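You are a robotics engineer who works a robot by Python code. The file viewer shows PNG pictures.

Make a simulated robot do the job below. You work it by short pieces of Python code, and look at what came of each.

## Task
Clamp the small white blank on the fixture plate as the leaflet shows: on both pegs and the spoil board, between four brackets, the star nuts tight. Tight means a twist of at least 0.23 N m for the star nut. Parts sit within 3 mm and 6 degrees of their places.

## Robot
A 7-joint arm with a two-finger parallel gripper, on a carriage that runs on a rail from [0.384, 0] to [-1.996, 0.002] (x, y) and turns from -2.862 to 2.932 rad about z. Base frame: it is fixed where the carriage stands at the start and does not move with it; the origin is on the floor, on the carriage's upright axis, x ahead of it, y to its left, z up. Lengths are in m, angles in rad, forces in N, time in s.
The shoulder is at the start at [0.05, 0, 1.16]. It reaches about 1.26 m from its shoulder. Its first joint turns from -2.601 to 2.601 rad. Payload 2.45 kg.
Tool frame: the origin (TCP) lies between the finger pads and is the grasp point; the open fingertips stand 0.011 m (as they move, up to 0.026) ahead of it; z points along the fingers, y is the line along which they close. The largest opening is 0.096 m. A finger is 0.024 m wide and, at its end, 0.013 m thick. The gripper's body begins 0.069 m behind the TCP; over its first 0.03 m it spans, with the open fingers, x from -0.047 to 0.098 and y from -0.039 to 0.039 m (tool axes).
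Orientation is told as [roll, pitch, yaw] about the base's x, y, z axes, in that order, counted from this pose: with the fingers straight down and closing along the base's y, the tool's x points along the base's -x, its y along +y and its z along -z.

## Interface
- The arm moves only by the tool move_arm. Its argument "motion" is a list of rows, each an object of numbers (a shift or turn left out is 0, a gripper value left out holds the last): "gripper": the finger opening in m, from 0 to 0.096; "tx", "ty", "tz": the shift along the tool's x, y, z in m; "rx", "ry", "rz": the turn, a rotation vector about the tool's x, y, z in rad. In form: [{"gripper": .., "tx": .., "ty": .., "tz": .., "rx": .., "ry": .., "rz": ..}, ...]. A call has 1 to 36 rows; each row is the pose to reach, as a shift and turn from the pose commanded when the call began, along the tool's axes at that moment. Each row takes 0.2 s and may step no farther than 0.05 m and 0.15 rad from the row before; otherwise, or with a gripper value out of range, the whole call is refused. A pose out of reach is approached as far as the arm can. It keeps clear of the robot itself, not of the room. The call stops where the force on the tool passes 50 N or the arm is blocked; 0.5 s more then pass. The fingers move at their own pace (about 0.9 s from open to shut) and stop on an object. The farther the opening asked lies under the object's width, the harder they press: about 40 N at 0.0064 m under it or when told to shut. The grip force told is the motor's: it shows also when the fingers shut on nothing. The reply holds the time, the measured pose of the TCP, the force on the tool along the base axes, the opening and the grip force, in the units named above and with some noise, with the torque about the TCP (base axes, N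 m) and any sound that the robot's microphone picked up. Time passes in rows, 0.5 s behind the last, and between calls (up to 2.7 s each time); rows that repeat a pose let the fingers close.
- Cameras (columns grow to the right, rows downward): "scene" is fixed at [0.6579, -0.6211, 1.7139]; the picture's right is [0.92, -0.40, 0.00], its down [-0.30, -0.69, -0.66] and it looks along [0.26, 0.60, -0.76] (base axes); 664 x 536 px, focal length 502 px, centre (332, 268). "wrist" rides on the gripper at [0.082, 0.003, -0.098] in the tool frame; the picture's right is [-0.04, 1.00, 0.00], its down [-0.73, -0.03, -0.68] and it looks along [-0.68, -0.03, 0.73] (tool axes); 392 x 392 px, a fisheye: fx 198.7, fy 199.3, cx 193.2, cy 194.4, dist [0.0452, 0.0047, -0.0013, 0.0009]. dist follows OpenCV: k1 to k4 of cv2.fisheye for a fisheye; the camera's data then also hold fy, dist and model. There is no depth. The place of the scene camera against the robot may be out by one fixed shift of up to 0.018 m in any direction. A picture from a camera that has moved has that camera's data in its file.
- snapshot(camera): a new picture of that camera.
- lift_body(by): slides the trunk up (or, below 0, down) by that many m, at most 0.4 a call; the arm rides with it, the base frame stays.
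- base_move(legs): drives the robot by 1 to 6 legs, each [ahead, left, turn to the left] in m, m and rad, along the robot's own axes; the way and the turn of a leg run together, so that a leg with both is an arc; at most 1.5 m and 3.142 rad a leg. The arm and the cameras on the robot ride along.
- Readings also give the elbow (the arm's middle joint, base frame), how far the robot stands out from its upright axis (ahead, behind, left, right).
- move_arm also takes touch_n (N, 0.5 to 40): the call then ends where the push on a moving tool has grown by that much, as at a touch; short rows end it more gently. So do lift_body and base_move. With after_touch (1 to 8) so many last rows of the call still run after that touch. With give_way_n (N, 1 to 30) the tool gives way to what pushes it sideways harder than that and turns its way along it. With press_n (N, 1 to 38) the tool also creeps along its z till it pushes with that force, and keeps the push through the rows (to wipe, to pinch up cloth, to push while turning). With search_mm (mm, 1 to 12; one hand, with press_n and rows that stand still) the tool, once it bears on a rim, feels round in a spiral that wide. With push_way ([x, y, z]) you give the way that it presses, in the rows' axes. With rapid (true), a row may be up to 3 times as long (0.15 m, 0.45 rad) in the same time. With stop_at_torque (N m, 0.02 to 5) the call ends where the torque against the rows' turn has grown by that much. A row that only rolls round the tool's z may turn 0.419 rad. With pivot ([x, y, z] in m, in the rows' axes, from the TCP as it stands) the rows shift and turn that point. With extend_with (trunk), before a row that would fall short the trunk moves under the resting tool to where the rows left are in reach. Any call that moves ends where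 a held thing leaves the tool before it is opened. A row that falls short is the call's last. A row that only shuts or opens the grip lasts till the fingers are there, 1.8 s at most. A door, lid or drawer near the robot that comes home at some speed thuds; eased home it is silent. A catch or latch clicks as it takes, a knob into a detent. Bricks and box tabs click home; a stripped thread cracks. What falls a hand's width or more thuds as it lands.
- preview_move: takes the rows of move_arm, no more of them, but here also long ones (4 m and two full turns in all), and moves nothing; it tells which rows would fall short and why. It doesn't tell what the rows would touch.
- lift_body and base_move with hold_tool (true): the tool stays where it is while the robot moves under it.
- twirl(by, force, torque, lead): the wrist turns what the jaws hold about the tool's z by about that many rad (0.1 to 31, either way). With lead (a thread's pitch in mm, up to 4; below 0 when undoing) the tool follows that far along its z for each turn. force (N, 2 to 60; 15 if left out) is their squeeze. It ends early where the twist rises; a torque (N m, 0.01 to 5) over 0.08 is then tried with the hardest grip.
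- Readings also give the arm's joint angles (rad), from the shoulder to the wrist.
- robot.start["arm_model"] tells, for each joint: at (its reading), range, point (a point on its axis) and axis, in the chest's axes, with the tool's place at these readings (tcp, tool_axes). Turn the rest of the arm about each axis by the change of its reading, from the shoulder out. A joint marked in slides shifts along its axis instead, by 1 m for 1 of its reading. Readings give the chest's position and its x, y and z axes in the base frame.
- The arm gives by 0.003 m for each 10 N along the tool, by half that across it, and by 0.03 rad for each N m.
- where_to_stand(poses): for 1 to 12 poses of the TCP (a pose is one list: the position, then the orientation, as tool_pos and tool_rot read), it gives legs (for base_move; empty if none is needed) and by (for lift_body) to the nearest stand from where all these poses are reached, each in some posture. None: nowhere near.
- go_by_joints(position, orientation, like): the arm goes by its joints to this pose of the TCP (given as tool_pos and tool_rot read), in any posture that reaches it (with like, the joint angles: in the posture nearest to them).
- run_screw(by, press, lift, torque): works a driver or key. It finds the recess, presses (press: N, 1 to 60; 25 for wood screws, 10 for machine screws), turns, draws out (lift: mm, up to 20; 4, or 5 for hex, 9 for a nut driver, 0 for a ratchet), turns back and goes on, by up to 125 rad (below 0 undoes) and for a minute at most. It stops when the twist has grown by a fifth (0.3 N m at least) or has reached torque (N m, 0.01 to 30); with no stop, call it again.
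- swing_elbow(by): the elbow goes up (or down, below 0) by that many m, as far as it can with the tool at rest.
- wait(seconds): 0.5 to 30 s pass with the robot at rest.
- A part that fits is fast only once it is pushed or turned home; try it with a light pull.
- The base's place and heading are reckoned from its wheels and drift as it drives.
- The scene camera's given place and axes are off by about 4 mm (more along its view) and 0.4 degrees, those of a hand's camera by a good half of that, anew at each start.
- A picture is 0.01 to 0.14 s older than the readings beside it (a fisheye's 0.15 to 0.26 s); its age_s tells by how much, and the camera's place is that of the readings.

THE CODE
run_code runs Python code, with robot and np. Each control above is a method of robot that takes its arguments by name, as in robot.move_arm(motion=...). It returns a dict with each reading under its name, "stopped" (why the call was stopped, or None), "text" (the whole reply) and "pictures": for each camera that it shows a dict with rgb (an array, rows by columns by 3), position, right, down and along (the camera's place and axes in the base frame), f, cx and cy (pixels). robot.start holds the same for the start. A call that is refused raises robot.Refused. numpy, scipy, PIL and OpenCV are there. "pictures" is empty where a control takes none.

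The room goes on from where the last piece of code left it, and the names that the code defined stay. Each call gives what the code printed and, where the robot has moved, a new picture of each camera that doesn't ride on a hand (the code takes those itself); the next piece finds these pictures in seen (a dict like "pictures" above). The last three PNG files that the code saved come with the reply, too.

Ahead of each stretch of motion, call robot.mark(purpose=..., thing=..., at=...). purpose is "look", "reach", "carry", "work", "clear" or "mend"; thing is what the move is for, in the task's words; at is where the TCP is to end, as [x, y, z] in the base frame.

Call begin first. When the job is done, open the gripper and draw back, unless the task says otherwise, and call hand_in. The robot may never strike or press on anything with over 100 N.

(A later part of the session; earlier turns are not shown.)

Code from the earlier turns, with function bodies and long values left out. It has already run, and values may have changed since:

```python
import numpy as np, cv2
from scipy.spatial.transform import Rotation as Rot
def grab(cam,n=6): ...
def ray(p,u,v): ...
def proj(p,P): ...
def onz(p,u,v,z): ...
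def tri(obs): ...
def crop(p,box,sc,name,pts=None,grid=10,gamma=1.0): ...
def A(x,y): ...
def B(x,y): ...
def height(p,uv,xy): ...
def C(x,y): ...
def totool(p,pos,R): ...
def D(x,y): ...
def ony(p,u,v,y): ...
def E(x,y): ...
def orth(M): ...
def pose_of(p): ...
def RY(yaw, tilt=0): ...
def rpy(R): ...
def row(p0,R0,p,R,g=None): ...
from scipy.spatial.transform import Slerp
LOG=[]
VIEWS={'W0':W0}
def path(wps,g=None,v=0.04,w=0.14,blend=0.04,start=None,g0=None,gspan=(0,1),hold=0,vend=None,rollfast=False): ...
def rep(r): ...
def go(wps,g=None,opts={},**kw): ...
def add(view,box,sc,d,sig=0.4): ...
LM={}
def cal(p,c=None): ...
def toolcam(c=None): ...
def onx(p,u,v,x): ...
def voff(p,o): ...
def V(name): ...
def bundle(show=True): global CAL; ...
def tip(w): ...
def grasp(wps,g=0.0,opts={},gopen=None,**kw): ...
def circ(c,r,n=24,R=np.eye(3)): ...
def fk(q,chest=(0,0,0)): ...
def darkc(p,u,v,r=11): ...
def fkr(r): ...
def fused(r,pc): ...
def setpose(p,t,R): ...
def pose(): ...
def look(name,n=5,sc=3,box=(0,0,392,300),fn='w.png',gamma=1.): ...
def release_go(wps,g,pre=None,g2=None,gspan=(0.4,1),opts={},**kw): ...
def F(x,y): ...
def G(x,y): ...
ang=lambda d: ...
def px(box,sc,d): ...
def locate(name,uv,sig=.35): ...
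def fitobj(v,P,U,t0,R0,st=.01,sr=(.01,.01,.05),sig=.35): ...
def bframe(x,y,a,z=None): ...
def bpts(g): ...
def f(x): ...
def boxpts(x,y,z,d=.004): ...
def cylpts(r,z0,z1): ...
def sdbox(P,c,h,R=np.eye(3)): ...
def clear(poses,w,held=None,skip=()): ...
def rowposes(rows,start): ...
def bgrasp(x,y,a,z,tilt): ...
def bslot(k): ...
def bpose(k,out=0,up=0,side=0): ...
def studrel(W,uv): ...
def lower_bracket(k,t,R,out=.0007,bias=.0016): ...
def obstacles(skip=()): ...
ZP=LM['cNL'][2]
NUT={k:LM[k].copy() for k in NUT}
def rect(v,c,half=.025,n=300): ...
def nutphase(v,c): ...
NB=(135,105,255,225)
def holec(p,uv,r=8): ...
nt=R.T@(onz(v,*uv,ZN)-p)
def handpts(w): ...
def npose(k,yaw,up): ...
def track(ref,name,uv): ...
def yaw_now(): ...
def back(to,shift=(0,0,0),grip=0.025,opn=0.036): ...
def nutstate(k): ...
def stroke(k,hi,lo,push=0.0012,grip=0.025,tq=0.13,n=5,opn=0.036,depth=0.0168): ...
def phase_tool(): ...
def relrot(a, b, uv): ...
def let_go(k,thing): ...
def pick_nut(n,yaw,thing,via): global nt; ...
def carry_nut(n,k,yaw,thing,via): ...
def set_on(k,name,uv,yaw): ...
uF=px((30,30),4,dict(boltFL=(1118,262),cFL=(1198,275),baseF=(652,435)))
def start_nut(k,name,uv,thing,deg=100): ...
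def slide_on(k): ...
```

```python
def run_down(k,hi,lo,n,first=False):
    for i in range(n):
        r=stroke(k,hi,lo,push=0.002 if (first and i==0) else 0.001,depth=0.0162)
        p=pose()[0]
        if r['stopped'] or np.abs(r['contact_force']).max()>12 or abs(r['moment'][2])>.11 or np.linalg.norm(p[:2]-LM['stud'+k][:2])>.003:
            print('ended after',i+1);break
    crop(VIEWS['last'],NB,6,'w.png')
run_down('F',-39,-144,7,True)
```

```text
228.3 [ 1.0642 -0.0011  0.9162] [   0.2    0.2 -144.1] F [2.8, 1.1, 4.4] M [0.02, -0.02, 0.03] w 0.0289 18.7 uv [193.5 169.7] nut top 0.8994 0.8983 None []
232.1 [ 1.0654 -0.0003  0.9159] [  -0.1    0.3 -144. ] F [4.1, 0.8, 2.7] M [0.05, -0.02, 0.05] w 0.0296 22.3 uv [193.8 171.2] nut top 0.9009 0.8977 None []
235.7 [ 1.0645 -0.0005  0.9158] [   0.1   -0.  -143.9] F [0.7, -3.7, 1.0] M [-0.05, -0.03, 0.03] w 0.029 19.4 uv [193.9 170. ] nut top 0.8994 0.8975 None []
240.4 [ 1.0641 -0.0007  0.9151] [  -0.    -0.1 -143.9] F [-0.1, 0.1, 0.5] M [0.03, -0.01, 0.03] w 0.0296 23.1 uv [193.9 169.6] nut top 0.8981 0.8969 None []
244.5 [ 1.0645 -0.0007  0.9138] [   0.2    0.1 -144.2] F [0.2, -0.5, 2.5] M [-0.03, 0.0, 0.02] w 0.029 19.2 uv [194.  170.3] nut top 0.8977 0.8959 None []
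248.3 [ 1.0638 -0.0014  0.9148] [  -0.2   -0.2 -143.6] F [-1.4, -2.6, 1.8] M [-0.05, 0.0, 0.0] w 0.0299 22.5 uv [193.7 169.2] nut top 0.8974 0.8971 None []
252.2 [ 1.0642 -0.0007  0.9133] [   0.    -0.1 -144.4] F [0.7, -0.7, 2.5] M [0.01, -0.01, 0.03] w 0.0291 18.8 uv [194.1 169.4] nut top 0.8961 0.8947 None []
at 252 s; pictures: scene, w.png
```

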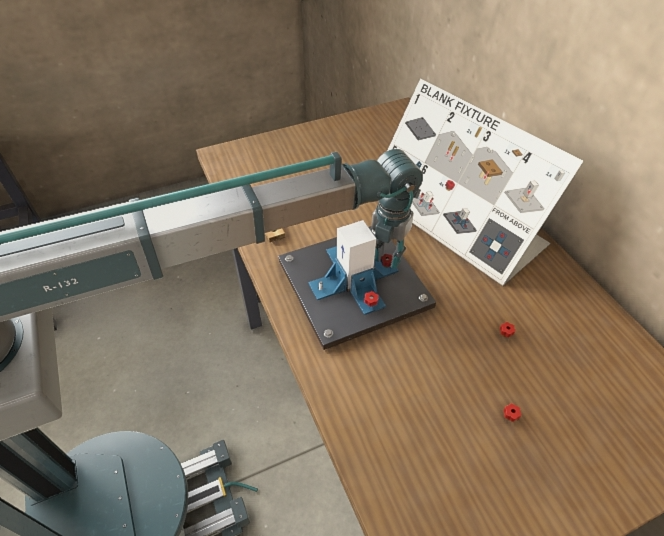

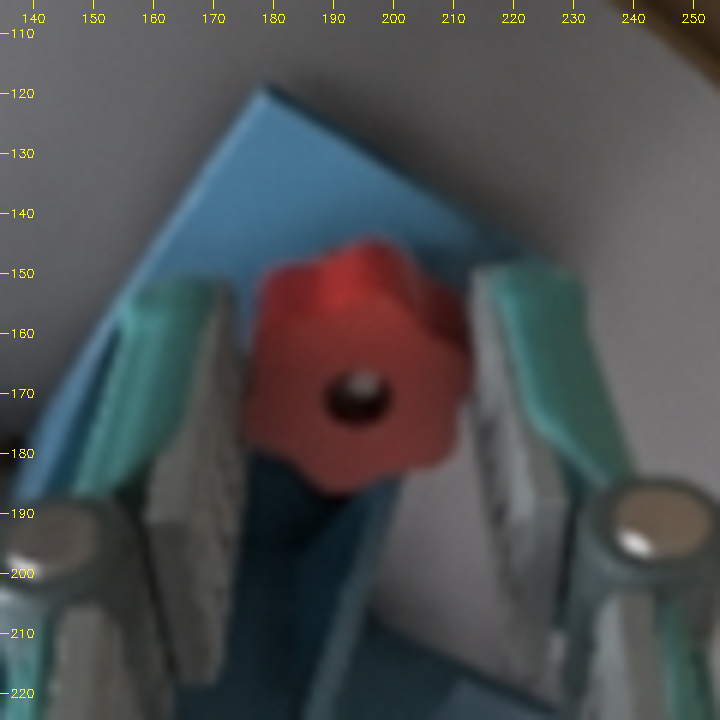

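```python
run_down('F',-39,-144,6)
```

```text
256.3 [ 1.0646 -0.001   0.9134] [  -0.1    0.2 -143.7] F [1.2, -0.3, 3.0] M [0.01, -0.02, 0.0] w 0.0296 23.1 uv [194.  169.2] nut top 0.8959 0.8943 None []
260.4 [ 1.0644 -0.0013  0.9125] [  -0.     0.1 -143.9] F [-2.9, -0.2, 2.5] M [-0.05, -0.01, 0.02] w 0.0287 19.5 uv [193.8 168.9] nut top 0.8947 0.8935 None []
264.9 [ 1.0637 -0.0012  0.9121] [   0.2    0.1 -143.9] F [1.9, 1.6, 3.0] M [0.05, 0.04, 0.03] w 0.0297 22.3 uv [193.6 169.5] nut top 0.8951 0.8946 None []
269.1 [ 1.0641 -0.0012  0.9113] [  -0.1   -0.1 -144.5] F [0.3, 1.2, 5.5] M [-0.03, 0.02, 0.02] w 0.0288 18.9 uv [193.7 169.6] nut top 0.8944 0.8935 None []
272.9 [ 1.064  -0.0013  0.9126] [  -0.1   -0.2 -143.7] F [0.5, -0.9, 2.8] M [0.0, 0.01, 0.03] w 0.0296 23.0 uv [193.9 168.8] nut top 0.8946 0.8940 None []
277.0 [ 1.0631 -0.001   0.9112] [  -0.1   -0.4 -144.3] F [-3.6, -2.9, 1.3] M [-0.03, -0.01, 0.01] w 0.0288 19.7 uv [194.  168.3] nut top 0.8926 0.8931 None []
at 277 s; pictures: scene, w.png
```

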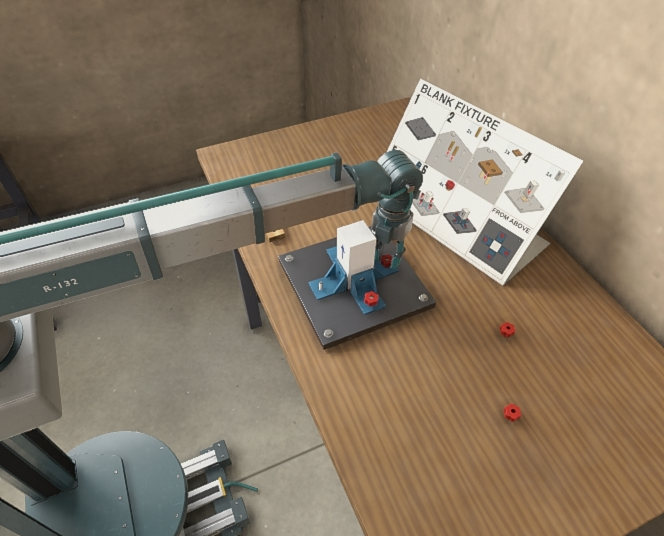

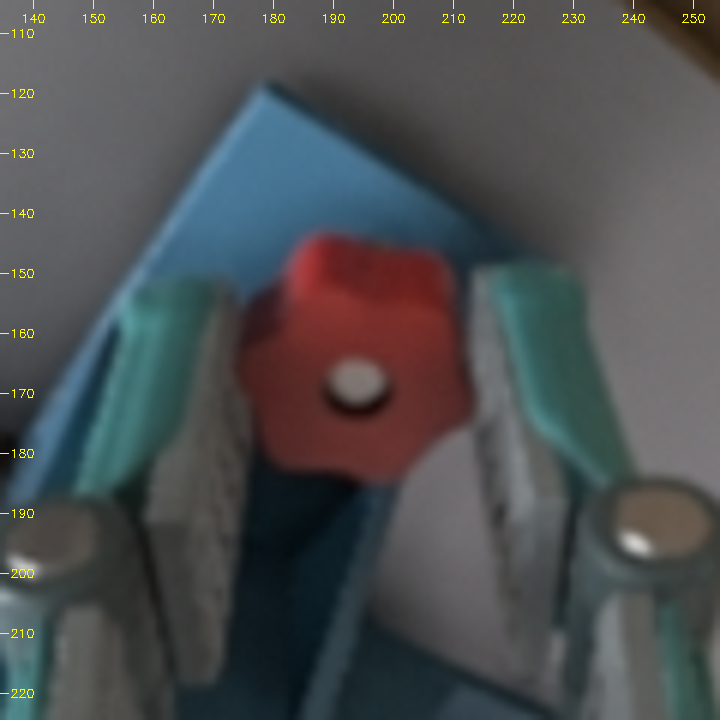

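```python
def last_stroke(k,hi,lo,deg=78):
    p,R,uv,qz,zn=nutstate(k);F=np.array(LOG[-1]['contact_force'])
    sh=np.clip([F[0]*.00015,F[1]*.00015,F[2]*.0004-0.5*np.clip(qz-.0162,-.002,.002)],[-.0008,-.0008,-.003],[.0008,.0008,.004])
    rows=back(hi,sh,0.0,.036);b=rows[-1]
    rows+=[dict(b,rz=float(b['rz']+np.radians(deg)*f)) for f in(.2,.42,.6,.73,.84,.93,1.,1.)]
    return rep(robot.move_arm(motion=rows,stop_at_torque=0.25))
def tighten(k,hi,lo,goal=0.33):
    for it in range(14):
        m=LOG[-1]['moment'][2]
        if m>=goal:break
        step=float(np.clip((goal+.03-m)/.016,3,12))
        if yaw_now()-step<lo-1:
            print('out of range');return False
        a=np.radians(step);n=int(np.ceil(a/.06));uv=nutstate(k)[2];i0=phase_tool()
        r=rep(robot.move_arm(motion=[{'rz':float(a*(i+1)/n)} for i in range(n)]+[{'rz':float(a)}]));print('slip',relrot(i0,phase_tool(),uv))
        if r['stopped']:break
    crop(VIEWS['last'],NB,6,'w.png');return LOG[-1]['moment'][2]>=goal
last_stroke('F',-39,-144)
print(tighten('F',-39,-144))
```

```text
pos [ 1.0645 -0.0011  0.9092] rpy [  -0.03   -0.06 -116.37] {'clock': 282.4, 'contact_force': [-0.6, 1.6, -1.6], 'moment': [-0.04, 0.08, 0.06], 'width': 0.0295, 'gripper_force': 40.1} stop: None ['joint angles: [0.0, 1.527, 0.154, 0.154, 0.0, -1.529, 2.03]', "joints allow a turn about the tool's z of: [0.873, -4.887]"]
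pos [ 1.0646 -0.0012  0.9093] rpy [  -0.05   -0.02 -127.96] {'clock': 283.7, 'contact_force': [-0.7, 2.5, -3.5], 'moment': [-0.1, -0.14, 0.41], 'width': 0.0295, 'gripper_force': 40.4} stop: None ['joint angles: [0.0, 1.527, 0.154, 0.154, 0.0, -1.529, 2.232]', "joints allow a turn about the tool's z of: [0.698, -5.236]"]
slip -1.7
True
at 284 s; pictures: scene, w.png
```

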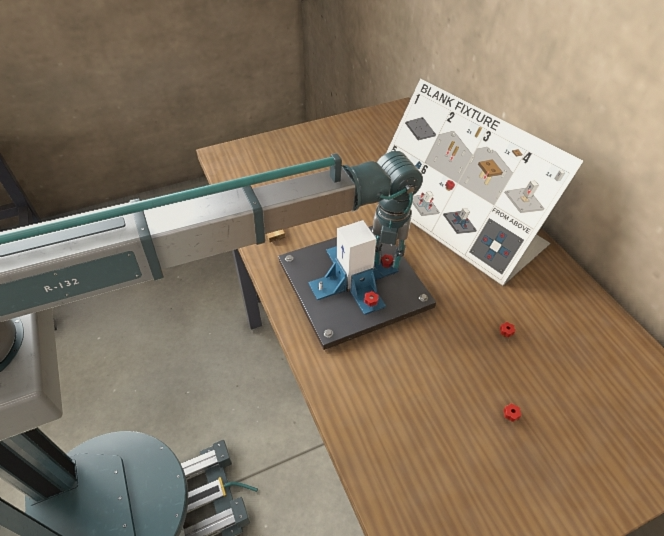

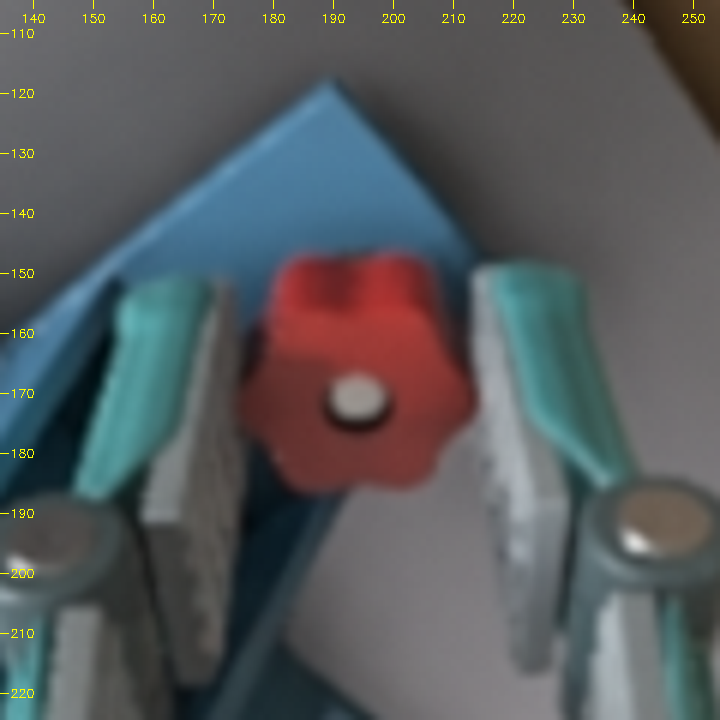

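```python
let_go('F','second star nut');NUT['nut2']=LM['studF']+[0,0,.001]
pick_nut('nut3',-57,'third star nut',[([1.12,-0.09,0.96],RY(-100))])
carry_nut('nut3','N',-36,'third star nut',[([0.885,-0.14,0.965],RY(-40))]);
```

```text
pos [ 1.0757 -0.0027  0.9603] rpy [  -0.06    0.01 -128.63] {'clock': 286.5, 'contact_force': [-0.6, 0.3, -0.7], 'moment': [-0.02, 0.03, 0.0], 'width': 0.0363, 'gripper_force': 0.1} stop: None ['joint angles: [0.002, 1.593, 0.159, 0.159, 0.0, -1.593, 2.241]', "joints allow a turn about the tool's z of: [0.698, -5.236]"]
scene colour at nut [177  54  44]
13 [('blank', 26.7, 0), ('b1u', 28.0, 0), ('table', 34.6, 11), ('b1g-10', 36.2, 0), ('b1g10', 37.6, 0)]
pos [ 1.2112 -0.248   0.9101] rpy [ -0.1    0.23 -57.03] {'clock': 289.4, 'contact_force': [1.0, -0.7, -0.4], 'moment': [0.02, 0.03, 0.02], 'width': 0.0402, 'gripper_force': 0.0} stop: None ['joint angles: [0.264, 1.536, 0.244, 0.244, 0.002, -1.541, 0.73]', "joints allow a turn about the tool's z of: [2.269, -3.665]"]
nut at [ 1.211  -0.246   0.8705] [-0.0009  0.0011  0.0001]
pos [ 1.2106 -0.2466  0.8871] rpy [  0.1   -0.22 -57.07] {'clock': 291.1, 'contact_force': [-1.1, -0.2, 0.3], 'moment': [0.01, 0.02, -0.04], 'width': 0.0294, 'gripper_force': 39.9} stop: None ['mean force: [-0.01, 0.3, -0.05]', 'joint angles: [0.262, 1.511, 0.243, 0.243, 0.0, -1.508, 0.733]', "joints allow a turn about the tool's z of: [2.269, -3.665]"]
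(np.float64(194.31465698823675), np.float64(170.53673158559897)) nut top in tool [-0.0006 -0.0002  0.0166]
20 [('blank', 8.4, 16), ('b2g-10', 13.1, 16), ('b2g-11', 13.4, 16), ('b2u', 16.2, 16), ('b2g-12', 21.2, 16)]
pos [0.9033 0.0011 0.9391] rpy [ -0.26  -0.02 -36.11] {'clock': 295.2, 'contact_force': [0.1, -0.1, -0.6], 'moment': [0.0, -0.03, 0.0], 'width': 0.0294, 'gripper_force': 40.0} stop: None ['mean force: [0.39, -0.07, -0.39]', 'joint angles: [-0.005, 1.564, 0.073, 0.073, -0.003, -1.566, 0.634]', "joints allow a turn about the tool's z of: [2.269, -3.491]"]
at 295 s; pictures: scene, w1.png, a.png, w.png
```

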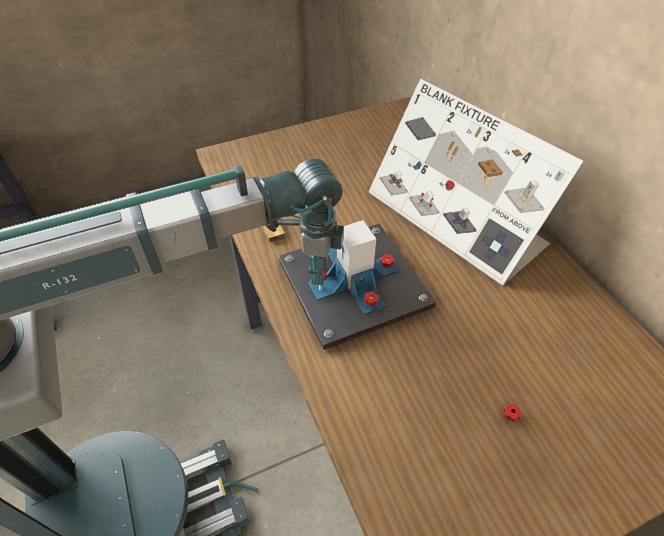

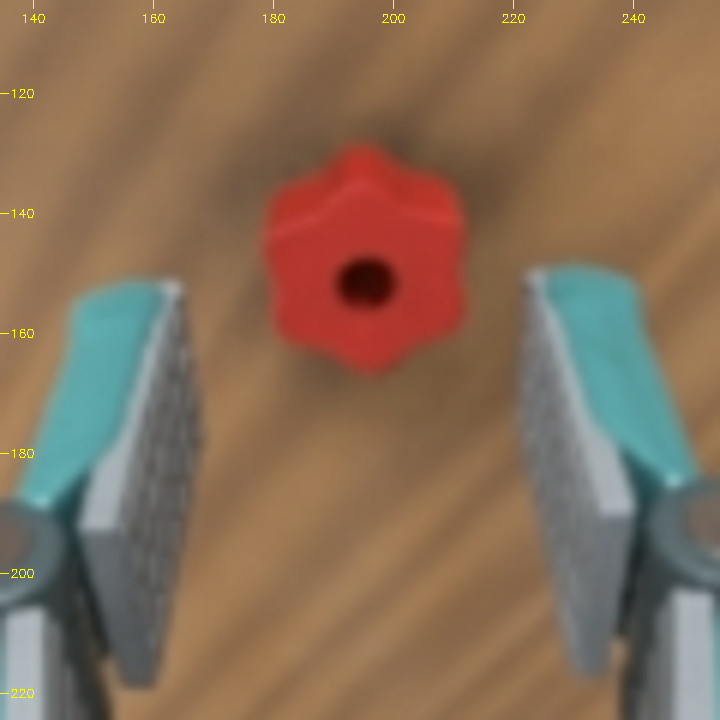

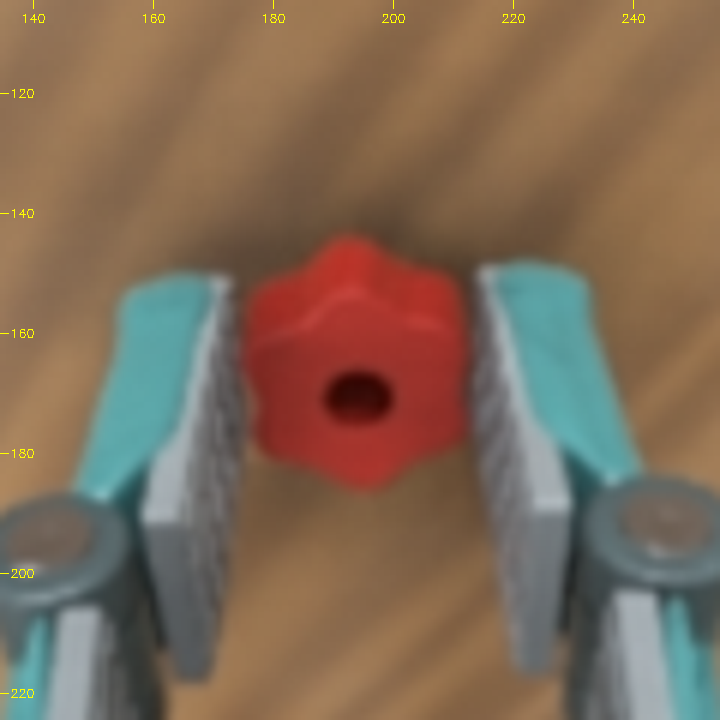

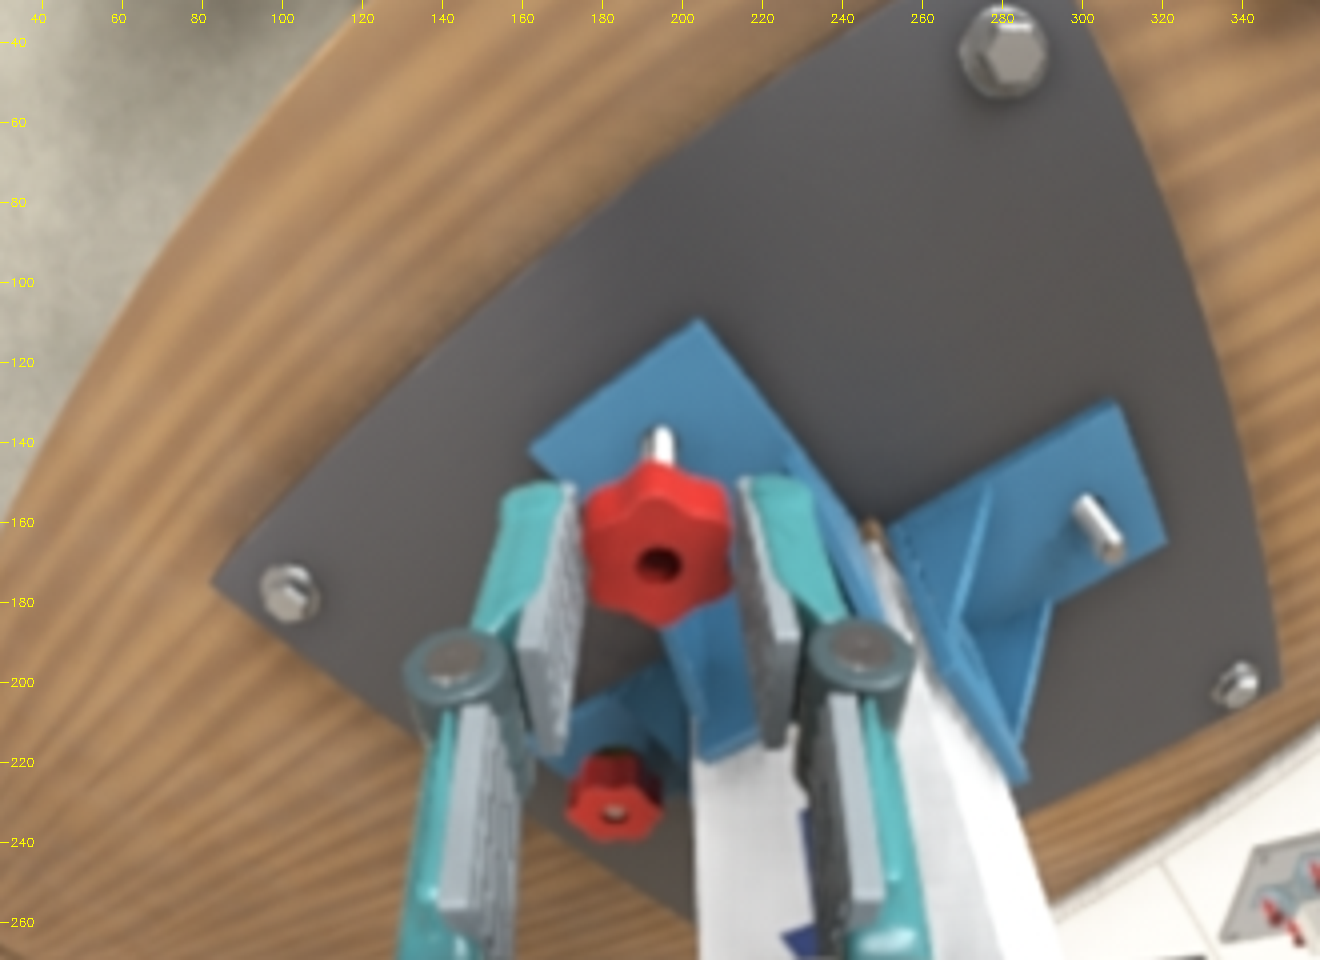

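```python
uN=px((30,30),4,dict(boltNL=(1013,54),boltNR=(285,603),cNR=(209,583),cFL=(1282,687),studL=(1112,552),boltFL=(1242,693),studR=(615,809)))
dep=set_on('N','hovnut3',uN,-36)
W68=look('W68',6,sc=4,box=(30,30,360,270))
if dep<0.003:
    u68=track('hovnut3','W68',uN);t,R=locate('W68',u68);print(LM['studN']-(t+R@(nt+[0,0,.02])))
```

```text
locate [0.9021 0.0009 0.9402] [ -0.31   0.   -36.11] shift mm [-1.2 -0.2  1.2] res [-0.  -0.5  0.2  0.3  0.1  0.  -0.  -0.2  0.5  0.3 -0.7  0.2 -0.3 -0.1]
nut bottom off [ 0.0015 -0.0012 -0.0103]
pos [ 0.9041 -0.0007  0.9302] rpy [  0.19   0.03 -36.11] {'clock': 296.7, 'contact_force': [-0.7, -0.5, -0.7], 'moment': [-0.05, 0.04, 0.0], 'width': 0.0294, 'gripper_force': 40.5} stop: stopped in row 5: the force on the tool changed by as much as was asked; the commanded pose now lies on the row's line, as far along as the tool got ['joint angles: [0.0, 1.55, 0.073, 0.073, 0.003, -1.548, 0.628]', "joints allow a turn about the tool's z of: [2.269, -3.491]", "stopped in row 5: the force on the tool changed by as much as was asked; the commanded pose now lies on the row's line, as far along as the tool got"]
onto stud by -0.00032339474163356474
locate [ 0.9046 -0.0001  0.9289] [  0.13   0.1  -36.13] shift mm [ 0.5  0.6 -1.3] res [ 0.2 -0.4  0.1  0.4  0.3  0.2 -0.4 -0.   0.4  0.2 -0.7 -0.1 -0.2 -0.4]
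[-0.0011 -0.0005  0.001 ]
at 297 s; pictures: scene, w.png
```

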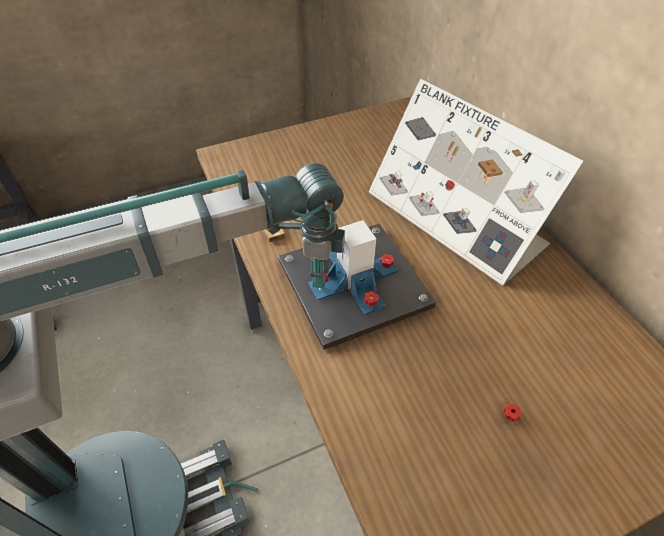

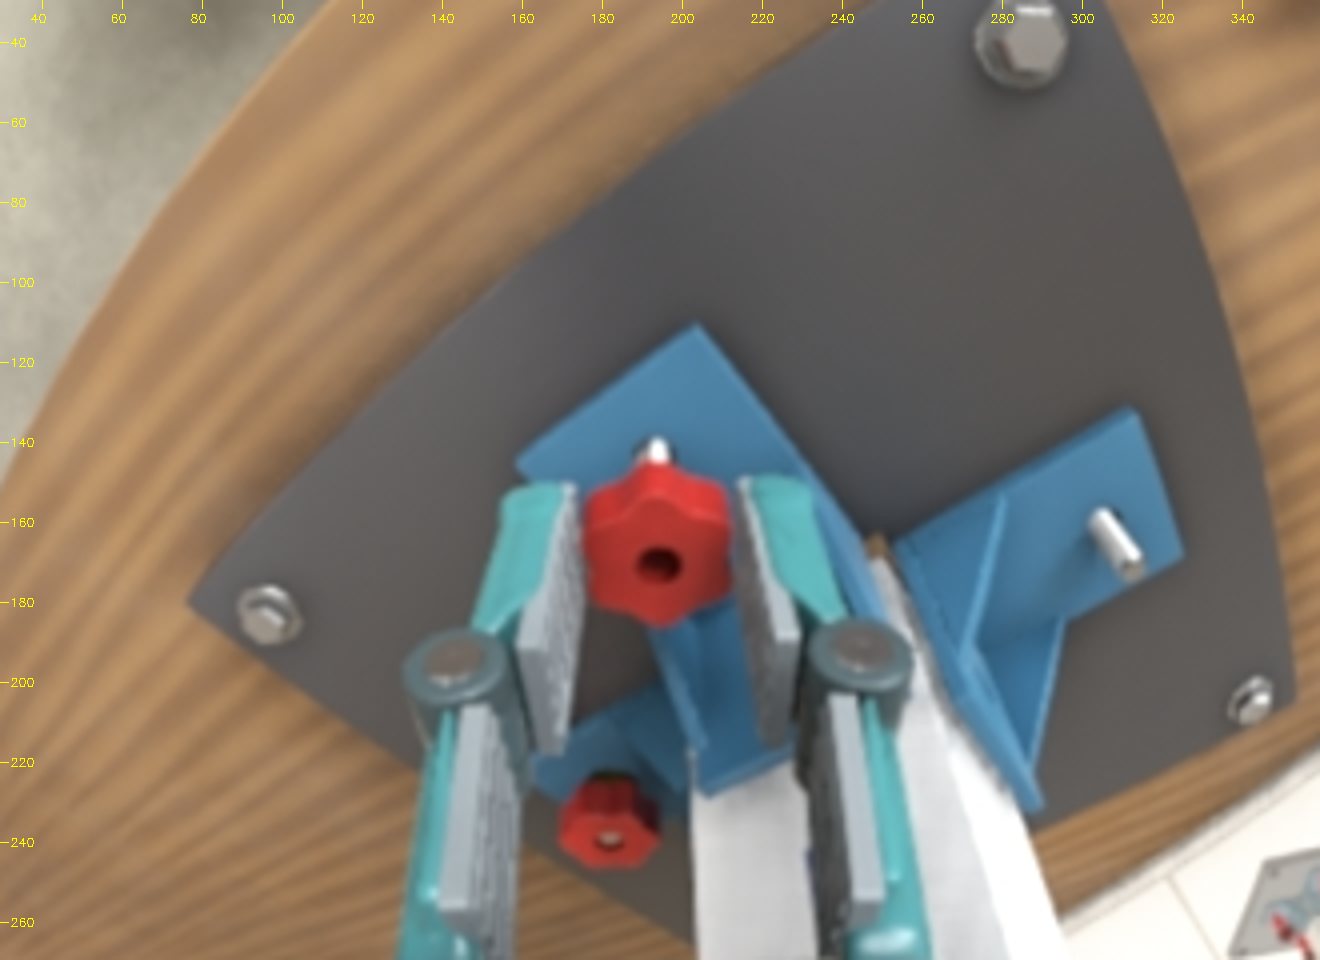

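```python
nt=nt+[.00035,0,-.0005]
start_nut('N','W68',u68,'third star nut')
W69=look('W69',4,sc=4,box=(30,30,360,270))
```

```text
locate [ 0.9046 -0.0001  0.9289] [  0.13   0.1  -36.13] shift mm [ 0.5  0.6 -1.3] res [ 0.2 -0.4  0.1  0.4  0.3  0.2 -0.4 -0.   0.4  0.2 -0.7 -0.1 -0.2 -0.4]
off [-0.0009 -0.0007  0.0005]
pos [ 0.9044 -0.0004  0.9177] rpy [   0.26    0.07 -135.87] {'clock': 299.4, 'contact_force': [-0.2, -0.5, 4.2], 'moment': [0.04, 0.0, 0.05], 'width': 0.0294, 'gripper_force': 40.0} stop: None ['mean force: [1.22, 0.21, 4.85]', 'joint angles: [-0.002, 1.529, 0.073, 0.073, -0.002, -1.525, 2.372]', "joints allow a turn about the tool's z of: [0.524, -5.236]"]
onto stud by 0.011705977796447886
at 299 s; pictures: scene, w.png
```

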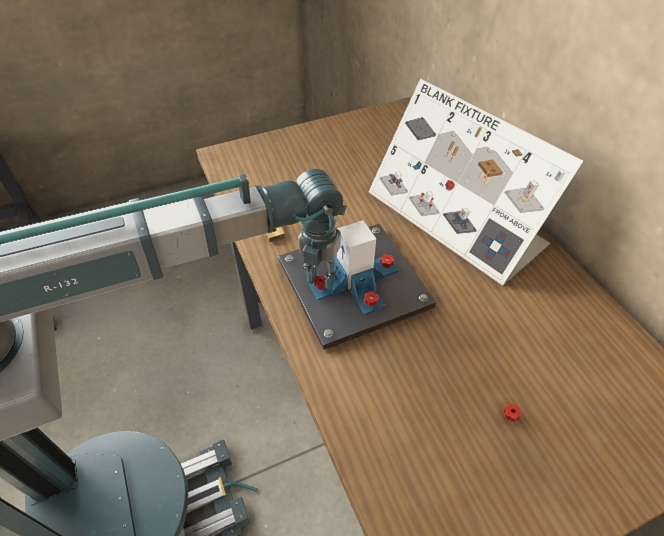

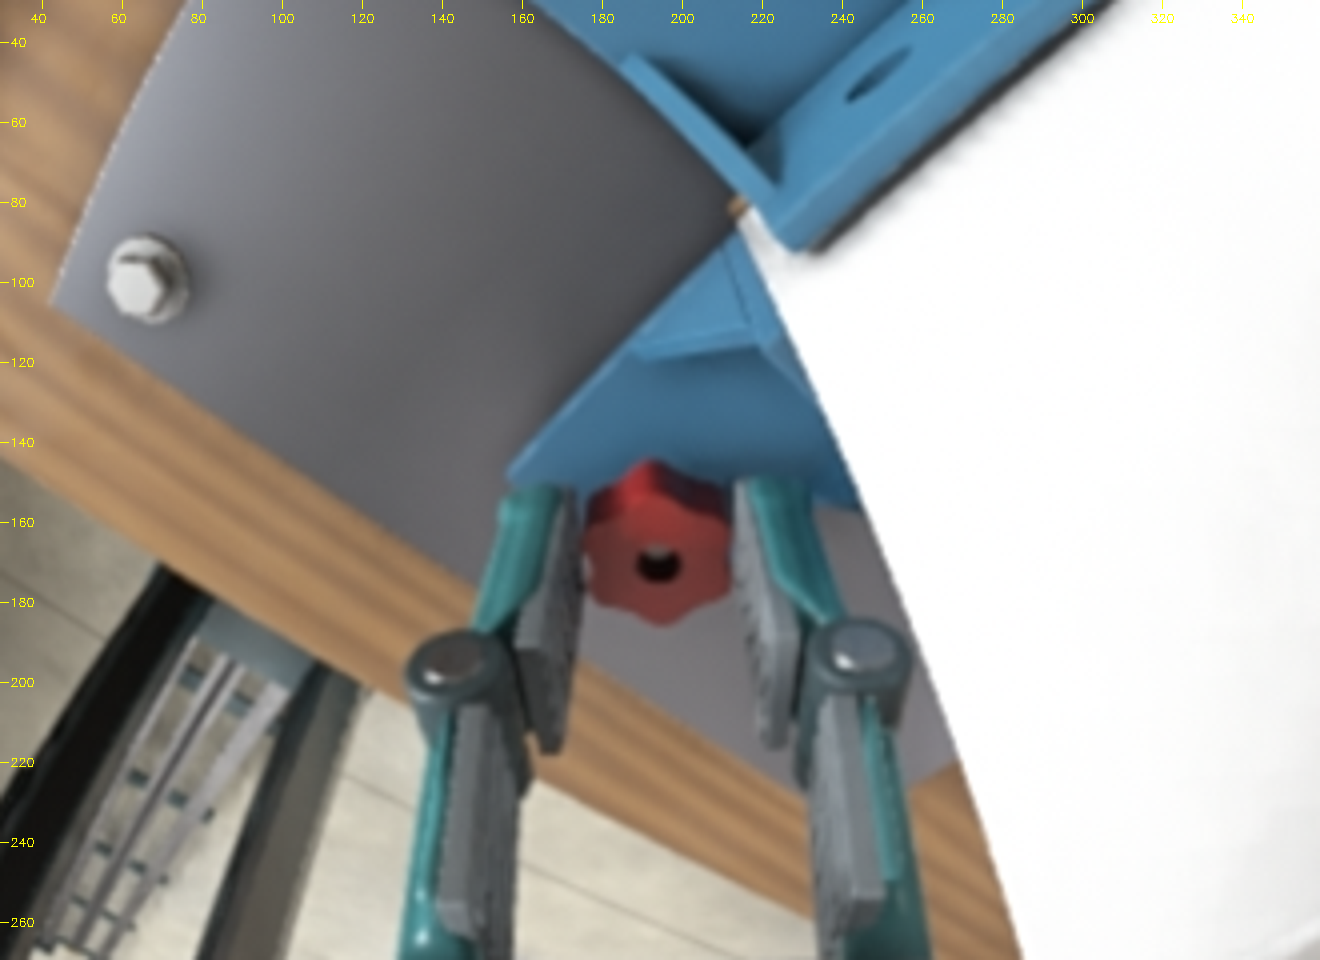

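```python
run_down('N',-35,-140,7,True)
```

```text
303.7 [ 0.9039 -0.001   0.9163] [   0.3   -0.  -139.5] F [-1.0, -3.2, 2.0] M [0.02, 0.03, 0.06] w 0.0291 18.7 uv [193.9 164.8] nut top 0.8932 0.8931 None []
308.3 [ 0.904  -0.0017  0.9146] [   0.2    0.1 -140.7] F [0.1, -0.6, 0.2] M [-0.06, -0.01, 0.05] w 0.0291 23.4 uv [193.9 165.4] nut top 0.8923 0.8925 None []
312.6 [ 0.9041 -0.0013  0.913 ] [   0.2    0.2 -139.8] F [0.7, -0.6, 2.6] M [-0.01, 0.03, 0.06] w 0.0291 19.6 uv [193.2 168.3] nut top 0.8945 0.8943 None []
316.7 [ 0.9032 -0.0016  0.9111] [   0.1   -0.  -140. ] F [-1.6, -1.9, 3.3] M [-0.13, -0.08, 0.03] w 0.0291 22.0 uv [193.6 170.4] nut top 0.8951 0.8962 None []
320.5 [ 0.9038 -0.001   0.9113] [   0.2    0.3 -140.3] F [0.1, -1.3, 3.2] M [-0.08, -0.03, 0.02] w 0.0291 19.4 uv [194.  169.8] nut top 0.8945 0.8944 None []
324.3 [ 0.9039 -0.0005  0.9126] [   0.3    0.1 -139.8] F [1.5, -0.1, 3.1] M [0.03, -0.01, 0.04] w 0.0293 22.1 uv [193.6 166.4] nut top 0.8916 0.8910 None []
328.4 [ 0.9035 -0.0019  0.9126] [   0.     0.1 -140.3] F [-1.0, 1.6, 2.9] M [0.01, -0.02, 0.06] w 0.0292 19.0 uv [192.4 165.1] nut top 0.8898 0.8909 None []
at 328 s; pictures: scene, w.png
```

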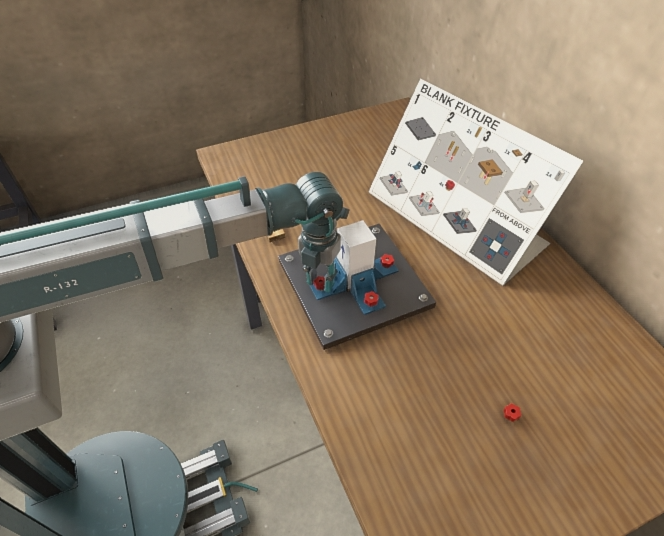

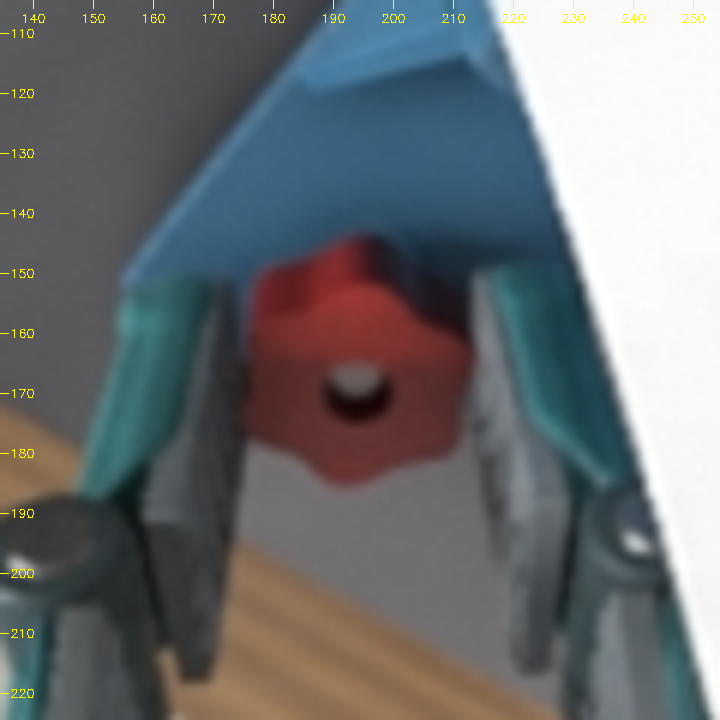

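```python
def shift_for(zt):
    p,R=pose();F=np.array(LOG[-1]['contact_force'])
    return np.clip([F[0]*.00015,F[1]*.00015,F[2]*.0003+0.6*np.clip(zt-p[2],-.002,.002)],[-.0008,-.0008,-.003],[.0008,.0008,.004])
def run_down(k,hi,lo,i0,i1):
    for i in range(i0,i1):
        rows=back(hi,shift_for(0.9162-.00038*(i+1)),.025,.036);b=rows[-1];a=np.radians(hi-lo);push=.002 if i==0 else .001
        rows+=[dict(b,rz=float(b['rz']+a*(j+1)/5),tz=float(b['tz']+push*(.6+.08*(j+1)))) for j in range(5)]
        r=robot.move_arm(motion=rows,stop_at_torque=0.13);LOG.append(r);p,R=pose()
        print(i,r['clock'],p.round(4),rpy(R).round(1),'F',r['contact_force'],'M',r['moment'],'w',r['width'],r['stopped'],r['text'].split('\n')[15:])
        if r['stopped'] or np.abs(r['contact_force']).max()>12 or abs(r['moment'][2])>.11 or np.linalg.norm(p[:2]-LM['stud'+k][:2])>.003:
            print('ended');break
    look('last',3,sc=6,box=NB)
def last_stroke(k,hi,deg,fast):
    rows=back(hi,shift_for(0.9108),0.0,.036);b=rows[-1]
    A_=list(np.linspace(0,fast,int(np.ceil(fast/18))+1)[1:])+list(np.linspace(fast,deg,int(np.ceil((deg-fast)/4.5))+1)[1:])+[deg]
    return rep(robot.move_arm(motion=rows+[dict(b,rz=float(b['rz']+np.radians(a))) for a in A_],stop_at_torque=0.2))
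def tighten(k,lo,goal=0.32):
    for it in range(14):
        m=LOG[-1]['moment'][2]
        if m>=goal:break
        step=float(np.clip((goal+.05-max(m,.06))/.032,2.5,10))
        if LOG[-1]['stopped']:step=min(step,6)
        if yaw_now()-step<lo-1:
            print('out of range');return False
        a=np.radians(step);n=int(np.ceil(a/.06))
        r=rep(robot.move_arm(motion=[{'rz':float(a*(i+1)/n)} for i in range(n)]+[{'rz':float(a)}]))
        if r['stopped']:break
    look('last',3,sc=6,box=NB);return LOG[-1]['moment'][2]>=goal
run_down('N',-35,-140,7,13)
```

```text
7 332.2 [ 0.9042 -0.0005  0.9133] [   0.2    0.1 -139.9] F [0.9, 0.2, 5.9] M [0.01, 0.02, 0.05] w 0.0295 None []
8 336.0 [ 0.9039 -0.0014  0.9125] [   0.2    0.1 -139.7] F [0.3, 0.1, 2.9] M [0.04, 0.0, 0.06] w 0.0291 None []
9 340.3 [ 0.9032 -0.0008  0.9123] [   0.1   -0.  -140.1] F [-3.6, -0.9, 0.4] M [-0.03, 0.01, 0.03] w 0.0295 None []
10 344.4 [ 0.9038 -0.0005  0.9111] [   0.3    0.1 -139.7] F [-0.4, 0.3, 0.8] M [-0.01, -0.04, 0.03] w 0.0292 None []
11 348.7 [ 0.904  -0.0011  0.9105] [   0.2    0.2 -140.3] F [0.8, 0.6, -0.3] M [-0.01, 0.02, 0.02] w 0.0295 None []
12 353.0 [ 0.9043 -0.0007  0.9103] [   0.3    0.1 -139.9] F [-0.6, 1.0, 0.8] M [-0.02, 0.02, 0.06] w 0.0292 None []
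at 353 s; pictures: scene, w.png
```

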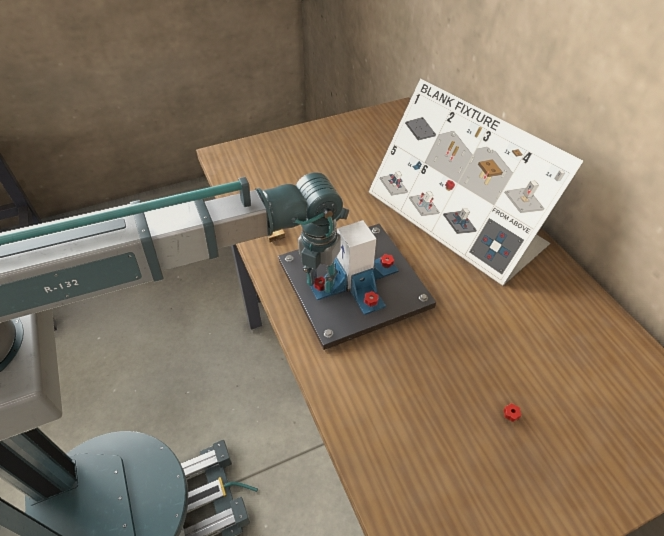

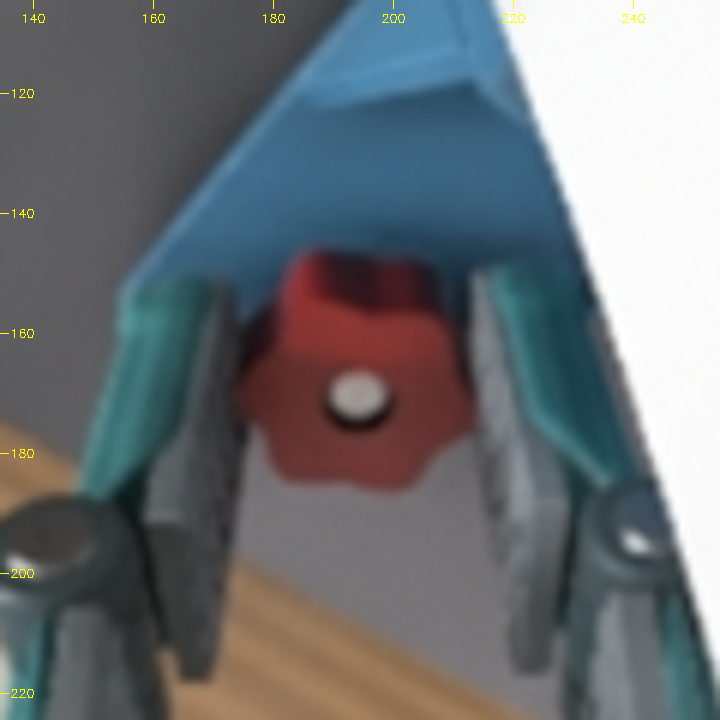

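```python
last_stroke('N',-35,78,10)
print(tighten('N',-140))
```

```text
pos [ 0.9039 -0.0008  0.9102] rpy [  0.05  -0.12 -97.08] {'clock': 358.9, 'contact_force': [0.1, 2.2, 0.3], 'moment': [0.13, 0.01, -0.18], 'width': 0.0295, 'gripper_force': 40.2} stop: stopped in row 21: the torque grew by the amount asked; the commanded pose is now the measured one ['joint angles: [-0.002, 1.517, 0.073, 0.073, -0.002, -1.517, 1.695]', "joints allow a turn about the tool's z of: [1.222, -4.538]", 'stopped in row 21: the torque grew by the amount asked; the commanded pose is now the measured one']
pos [ 0.9039 -0.0009  0.9101] rpy [   0.06   -0.11 -101.47] {'clock': 359.8, 'contact_force': [-0.5, 0.6, 0.7], 'moment': [0.04, -0.01, 0.31], 'width': 0.0295, 'gripper_force': 39.8} stop: None ['joint angles: [-0.002, 1.517, 0.073, 0.073, -0.002, -1.517, 1.772]', "joints allow a turn about the tool's z of: [1.222, -4.712]"]
pos [ 0.9036 -0.0007  0.9102] rpy [   0.02   -0.08 -103.99] {'clock': 360.5, 'contact_force': [-0.6, 0.2, -0.8], 'moment': [0.01, 0.01, 0.29], 'width': 0.0289, 'gripper_force': 39.6} stop: None ['joint angles: [-0.002, 1.517, 0.073, 0.073, -0.002, -1.517, 1.815]', "joints allow a turn about the tool's z of: [1.047, -4.712]"]
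pos [ 0.9036 -0.0008  0.9104] rpy [   0.07   -0.08 -106.75] {'clock': 361.1, 'contact_force': [1.0, 0.4, 0.3], 'moment': [0.03, 0.01, 0.13], 'width': 0.0289, 'gripper_force': 40.1} stop: None ['joint angles: [-0.002, 1.517, 0.073, 0.073, -0.002, -1.517, 1.864]', "joints allow a turn about the tool's z of: [1.047, -4.887]"]
pos [ 0.9036 -0.0015  0.9102] rpy [   0.02   -0.07 -114.15] {'clock': 362.1, 'contact_force': [1.4, 1.4, -0.2], 'moment': [0.03, 0.0, 0.41], 'width': 0.0283, 'gripper_force': 39.8} stop: None ['joint angles: [0.0, 1.517, 0.073, 0.073, -0.002, -1.517, 1.991]', "joints allow a turn about the tool's z of: [0.873, -4.887]"]
True
at 362 s; pictures: scene, w.png
```

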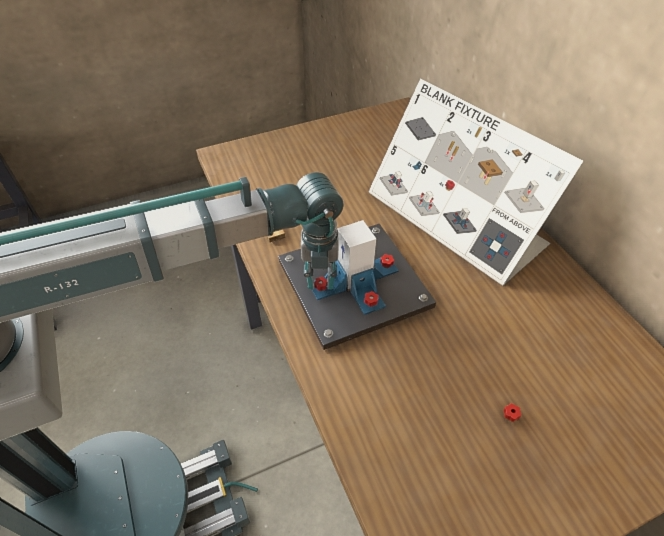

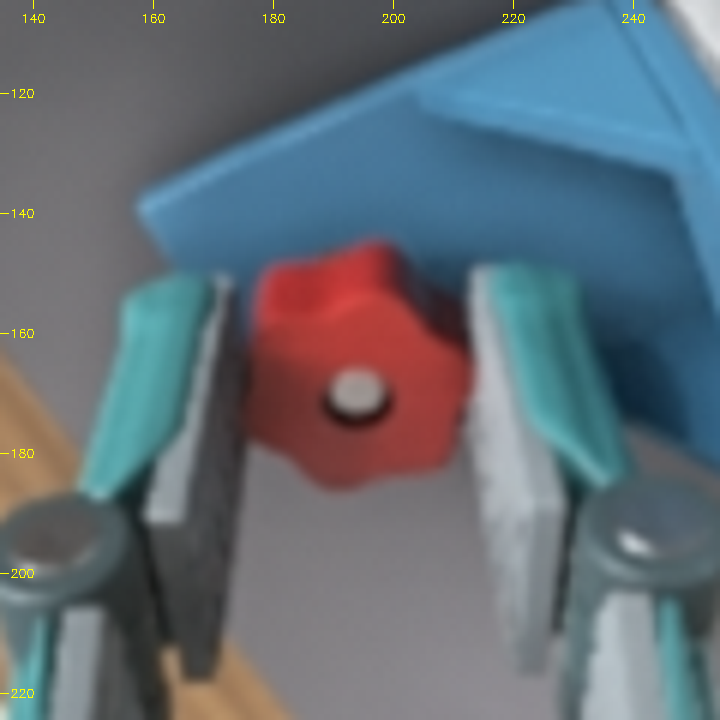

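```python
let_go('N','third star nut');NUT['nut3']=LM['studN']+[0,0,.001]
pick_nut('nut4',2.5,'fourth star nut',[([0.90,-0.12,0.965],RY(-88))])
carry_nut('nut4','L',50,'fourth star nut',[([1.105,-0.1,0.96],RY(22)),([1.085,0.105,0.96],RY(42))]);
```

```text
pos [ 0.8932 -0.0015  0.9606] rpy [   0.05   -0.01 -114.78] {'clock': 363.8, 'contact_force': [-0.5, -1.0, 0.4], 'moment': [0.02, 0.01, 0.01], 'width': 0.0356, 'gripper_force': 0.0} stop: None ['joint angles: [0.0, 1.6, 0.068, 0.068, -0.002, -1.6, 2.0]', "joints allow a turn about the tool's z of: [0.873, -4.887]"]
scene colour at nut [186  59  50]
19 [('blank', 17.5, 0), ('b2u', 21.0, 0), ('b2g10', 26.7, 0), ('b3u', 31.2, 1), ('table', 34.6, 17)]
pos [ 1.1087 -0.399   0.9102] rpy [0.   0.01 2.52] {'clock': 368.0, 'contact_force': [-0.2, 0.1, 0.5], 'moment': [-0.03, -0.01, -0.04], 'width': 0.0397, 'gripper_force': 0.1} stop: None ['joint angles: [0.456, 1.534, 0.222, 0.222, 0.0, -1.534, -0.501]', "joints allow a turn about the tool's z of: [3.491, -2.443]"]
nut at [ 1.1078 -0.3967  0.8705] [-0.0019  0.0009 -0.0003]
pos [ 1.1085 -0.3958  0.8882] rpy [-0.03 -0.08  2.43] {'clock': 370.0, 'contact_force': [0.6, -1.1, 0.7], 'moment': [0.01, -0.05, 0.04], 'width': 0.0297, 'gripper_force': 39.4} stop: None ['mean force: [-0.1, -0.22, 0.07]', 'joint angles: [0.452, 1.51, 0.222, 0.222, 0.0, -1.51, -0.496]', "joints allow a turn about the tool's z of: [3.491, -2.443]"]
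(np.float64(194.6380243114846), np.float64(171.4162665471944)) nut top in tool [-0.0022 -0.0001  0.0177]
23 [('blank', 9.3, 19), ('b4g-10', 13.7, 19), ('b4u', 14.7, 19), ('b4g-11', 15.6, 19), ('b4g-12', 22.9, 19)]
pos [0.98   0.0786 0.9372] rpy [ 0.32  0.01 49.83] {'clock': 374.7, 'contact_force': [-0.1, 0.3, -1.1], 'moment': [0.0, -0.01, 0.02], 'width': 0.0297, 'gripper_force': 40.0} stop: None ['mean force: [-0.2, -0.15, -0.49]', 'joint angles: [-0.115, 1.562, 0.113, 0.113, 0.005, -1.566, -0.756]', "joints allow a turn about the tool's z of: [3.665, -2.094]"]
at 375 s; pictures: scene, w1.png, a.png, w.png
```

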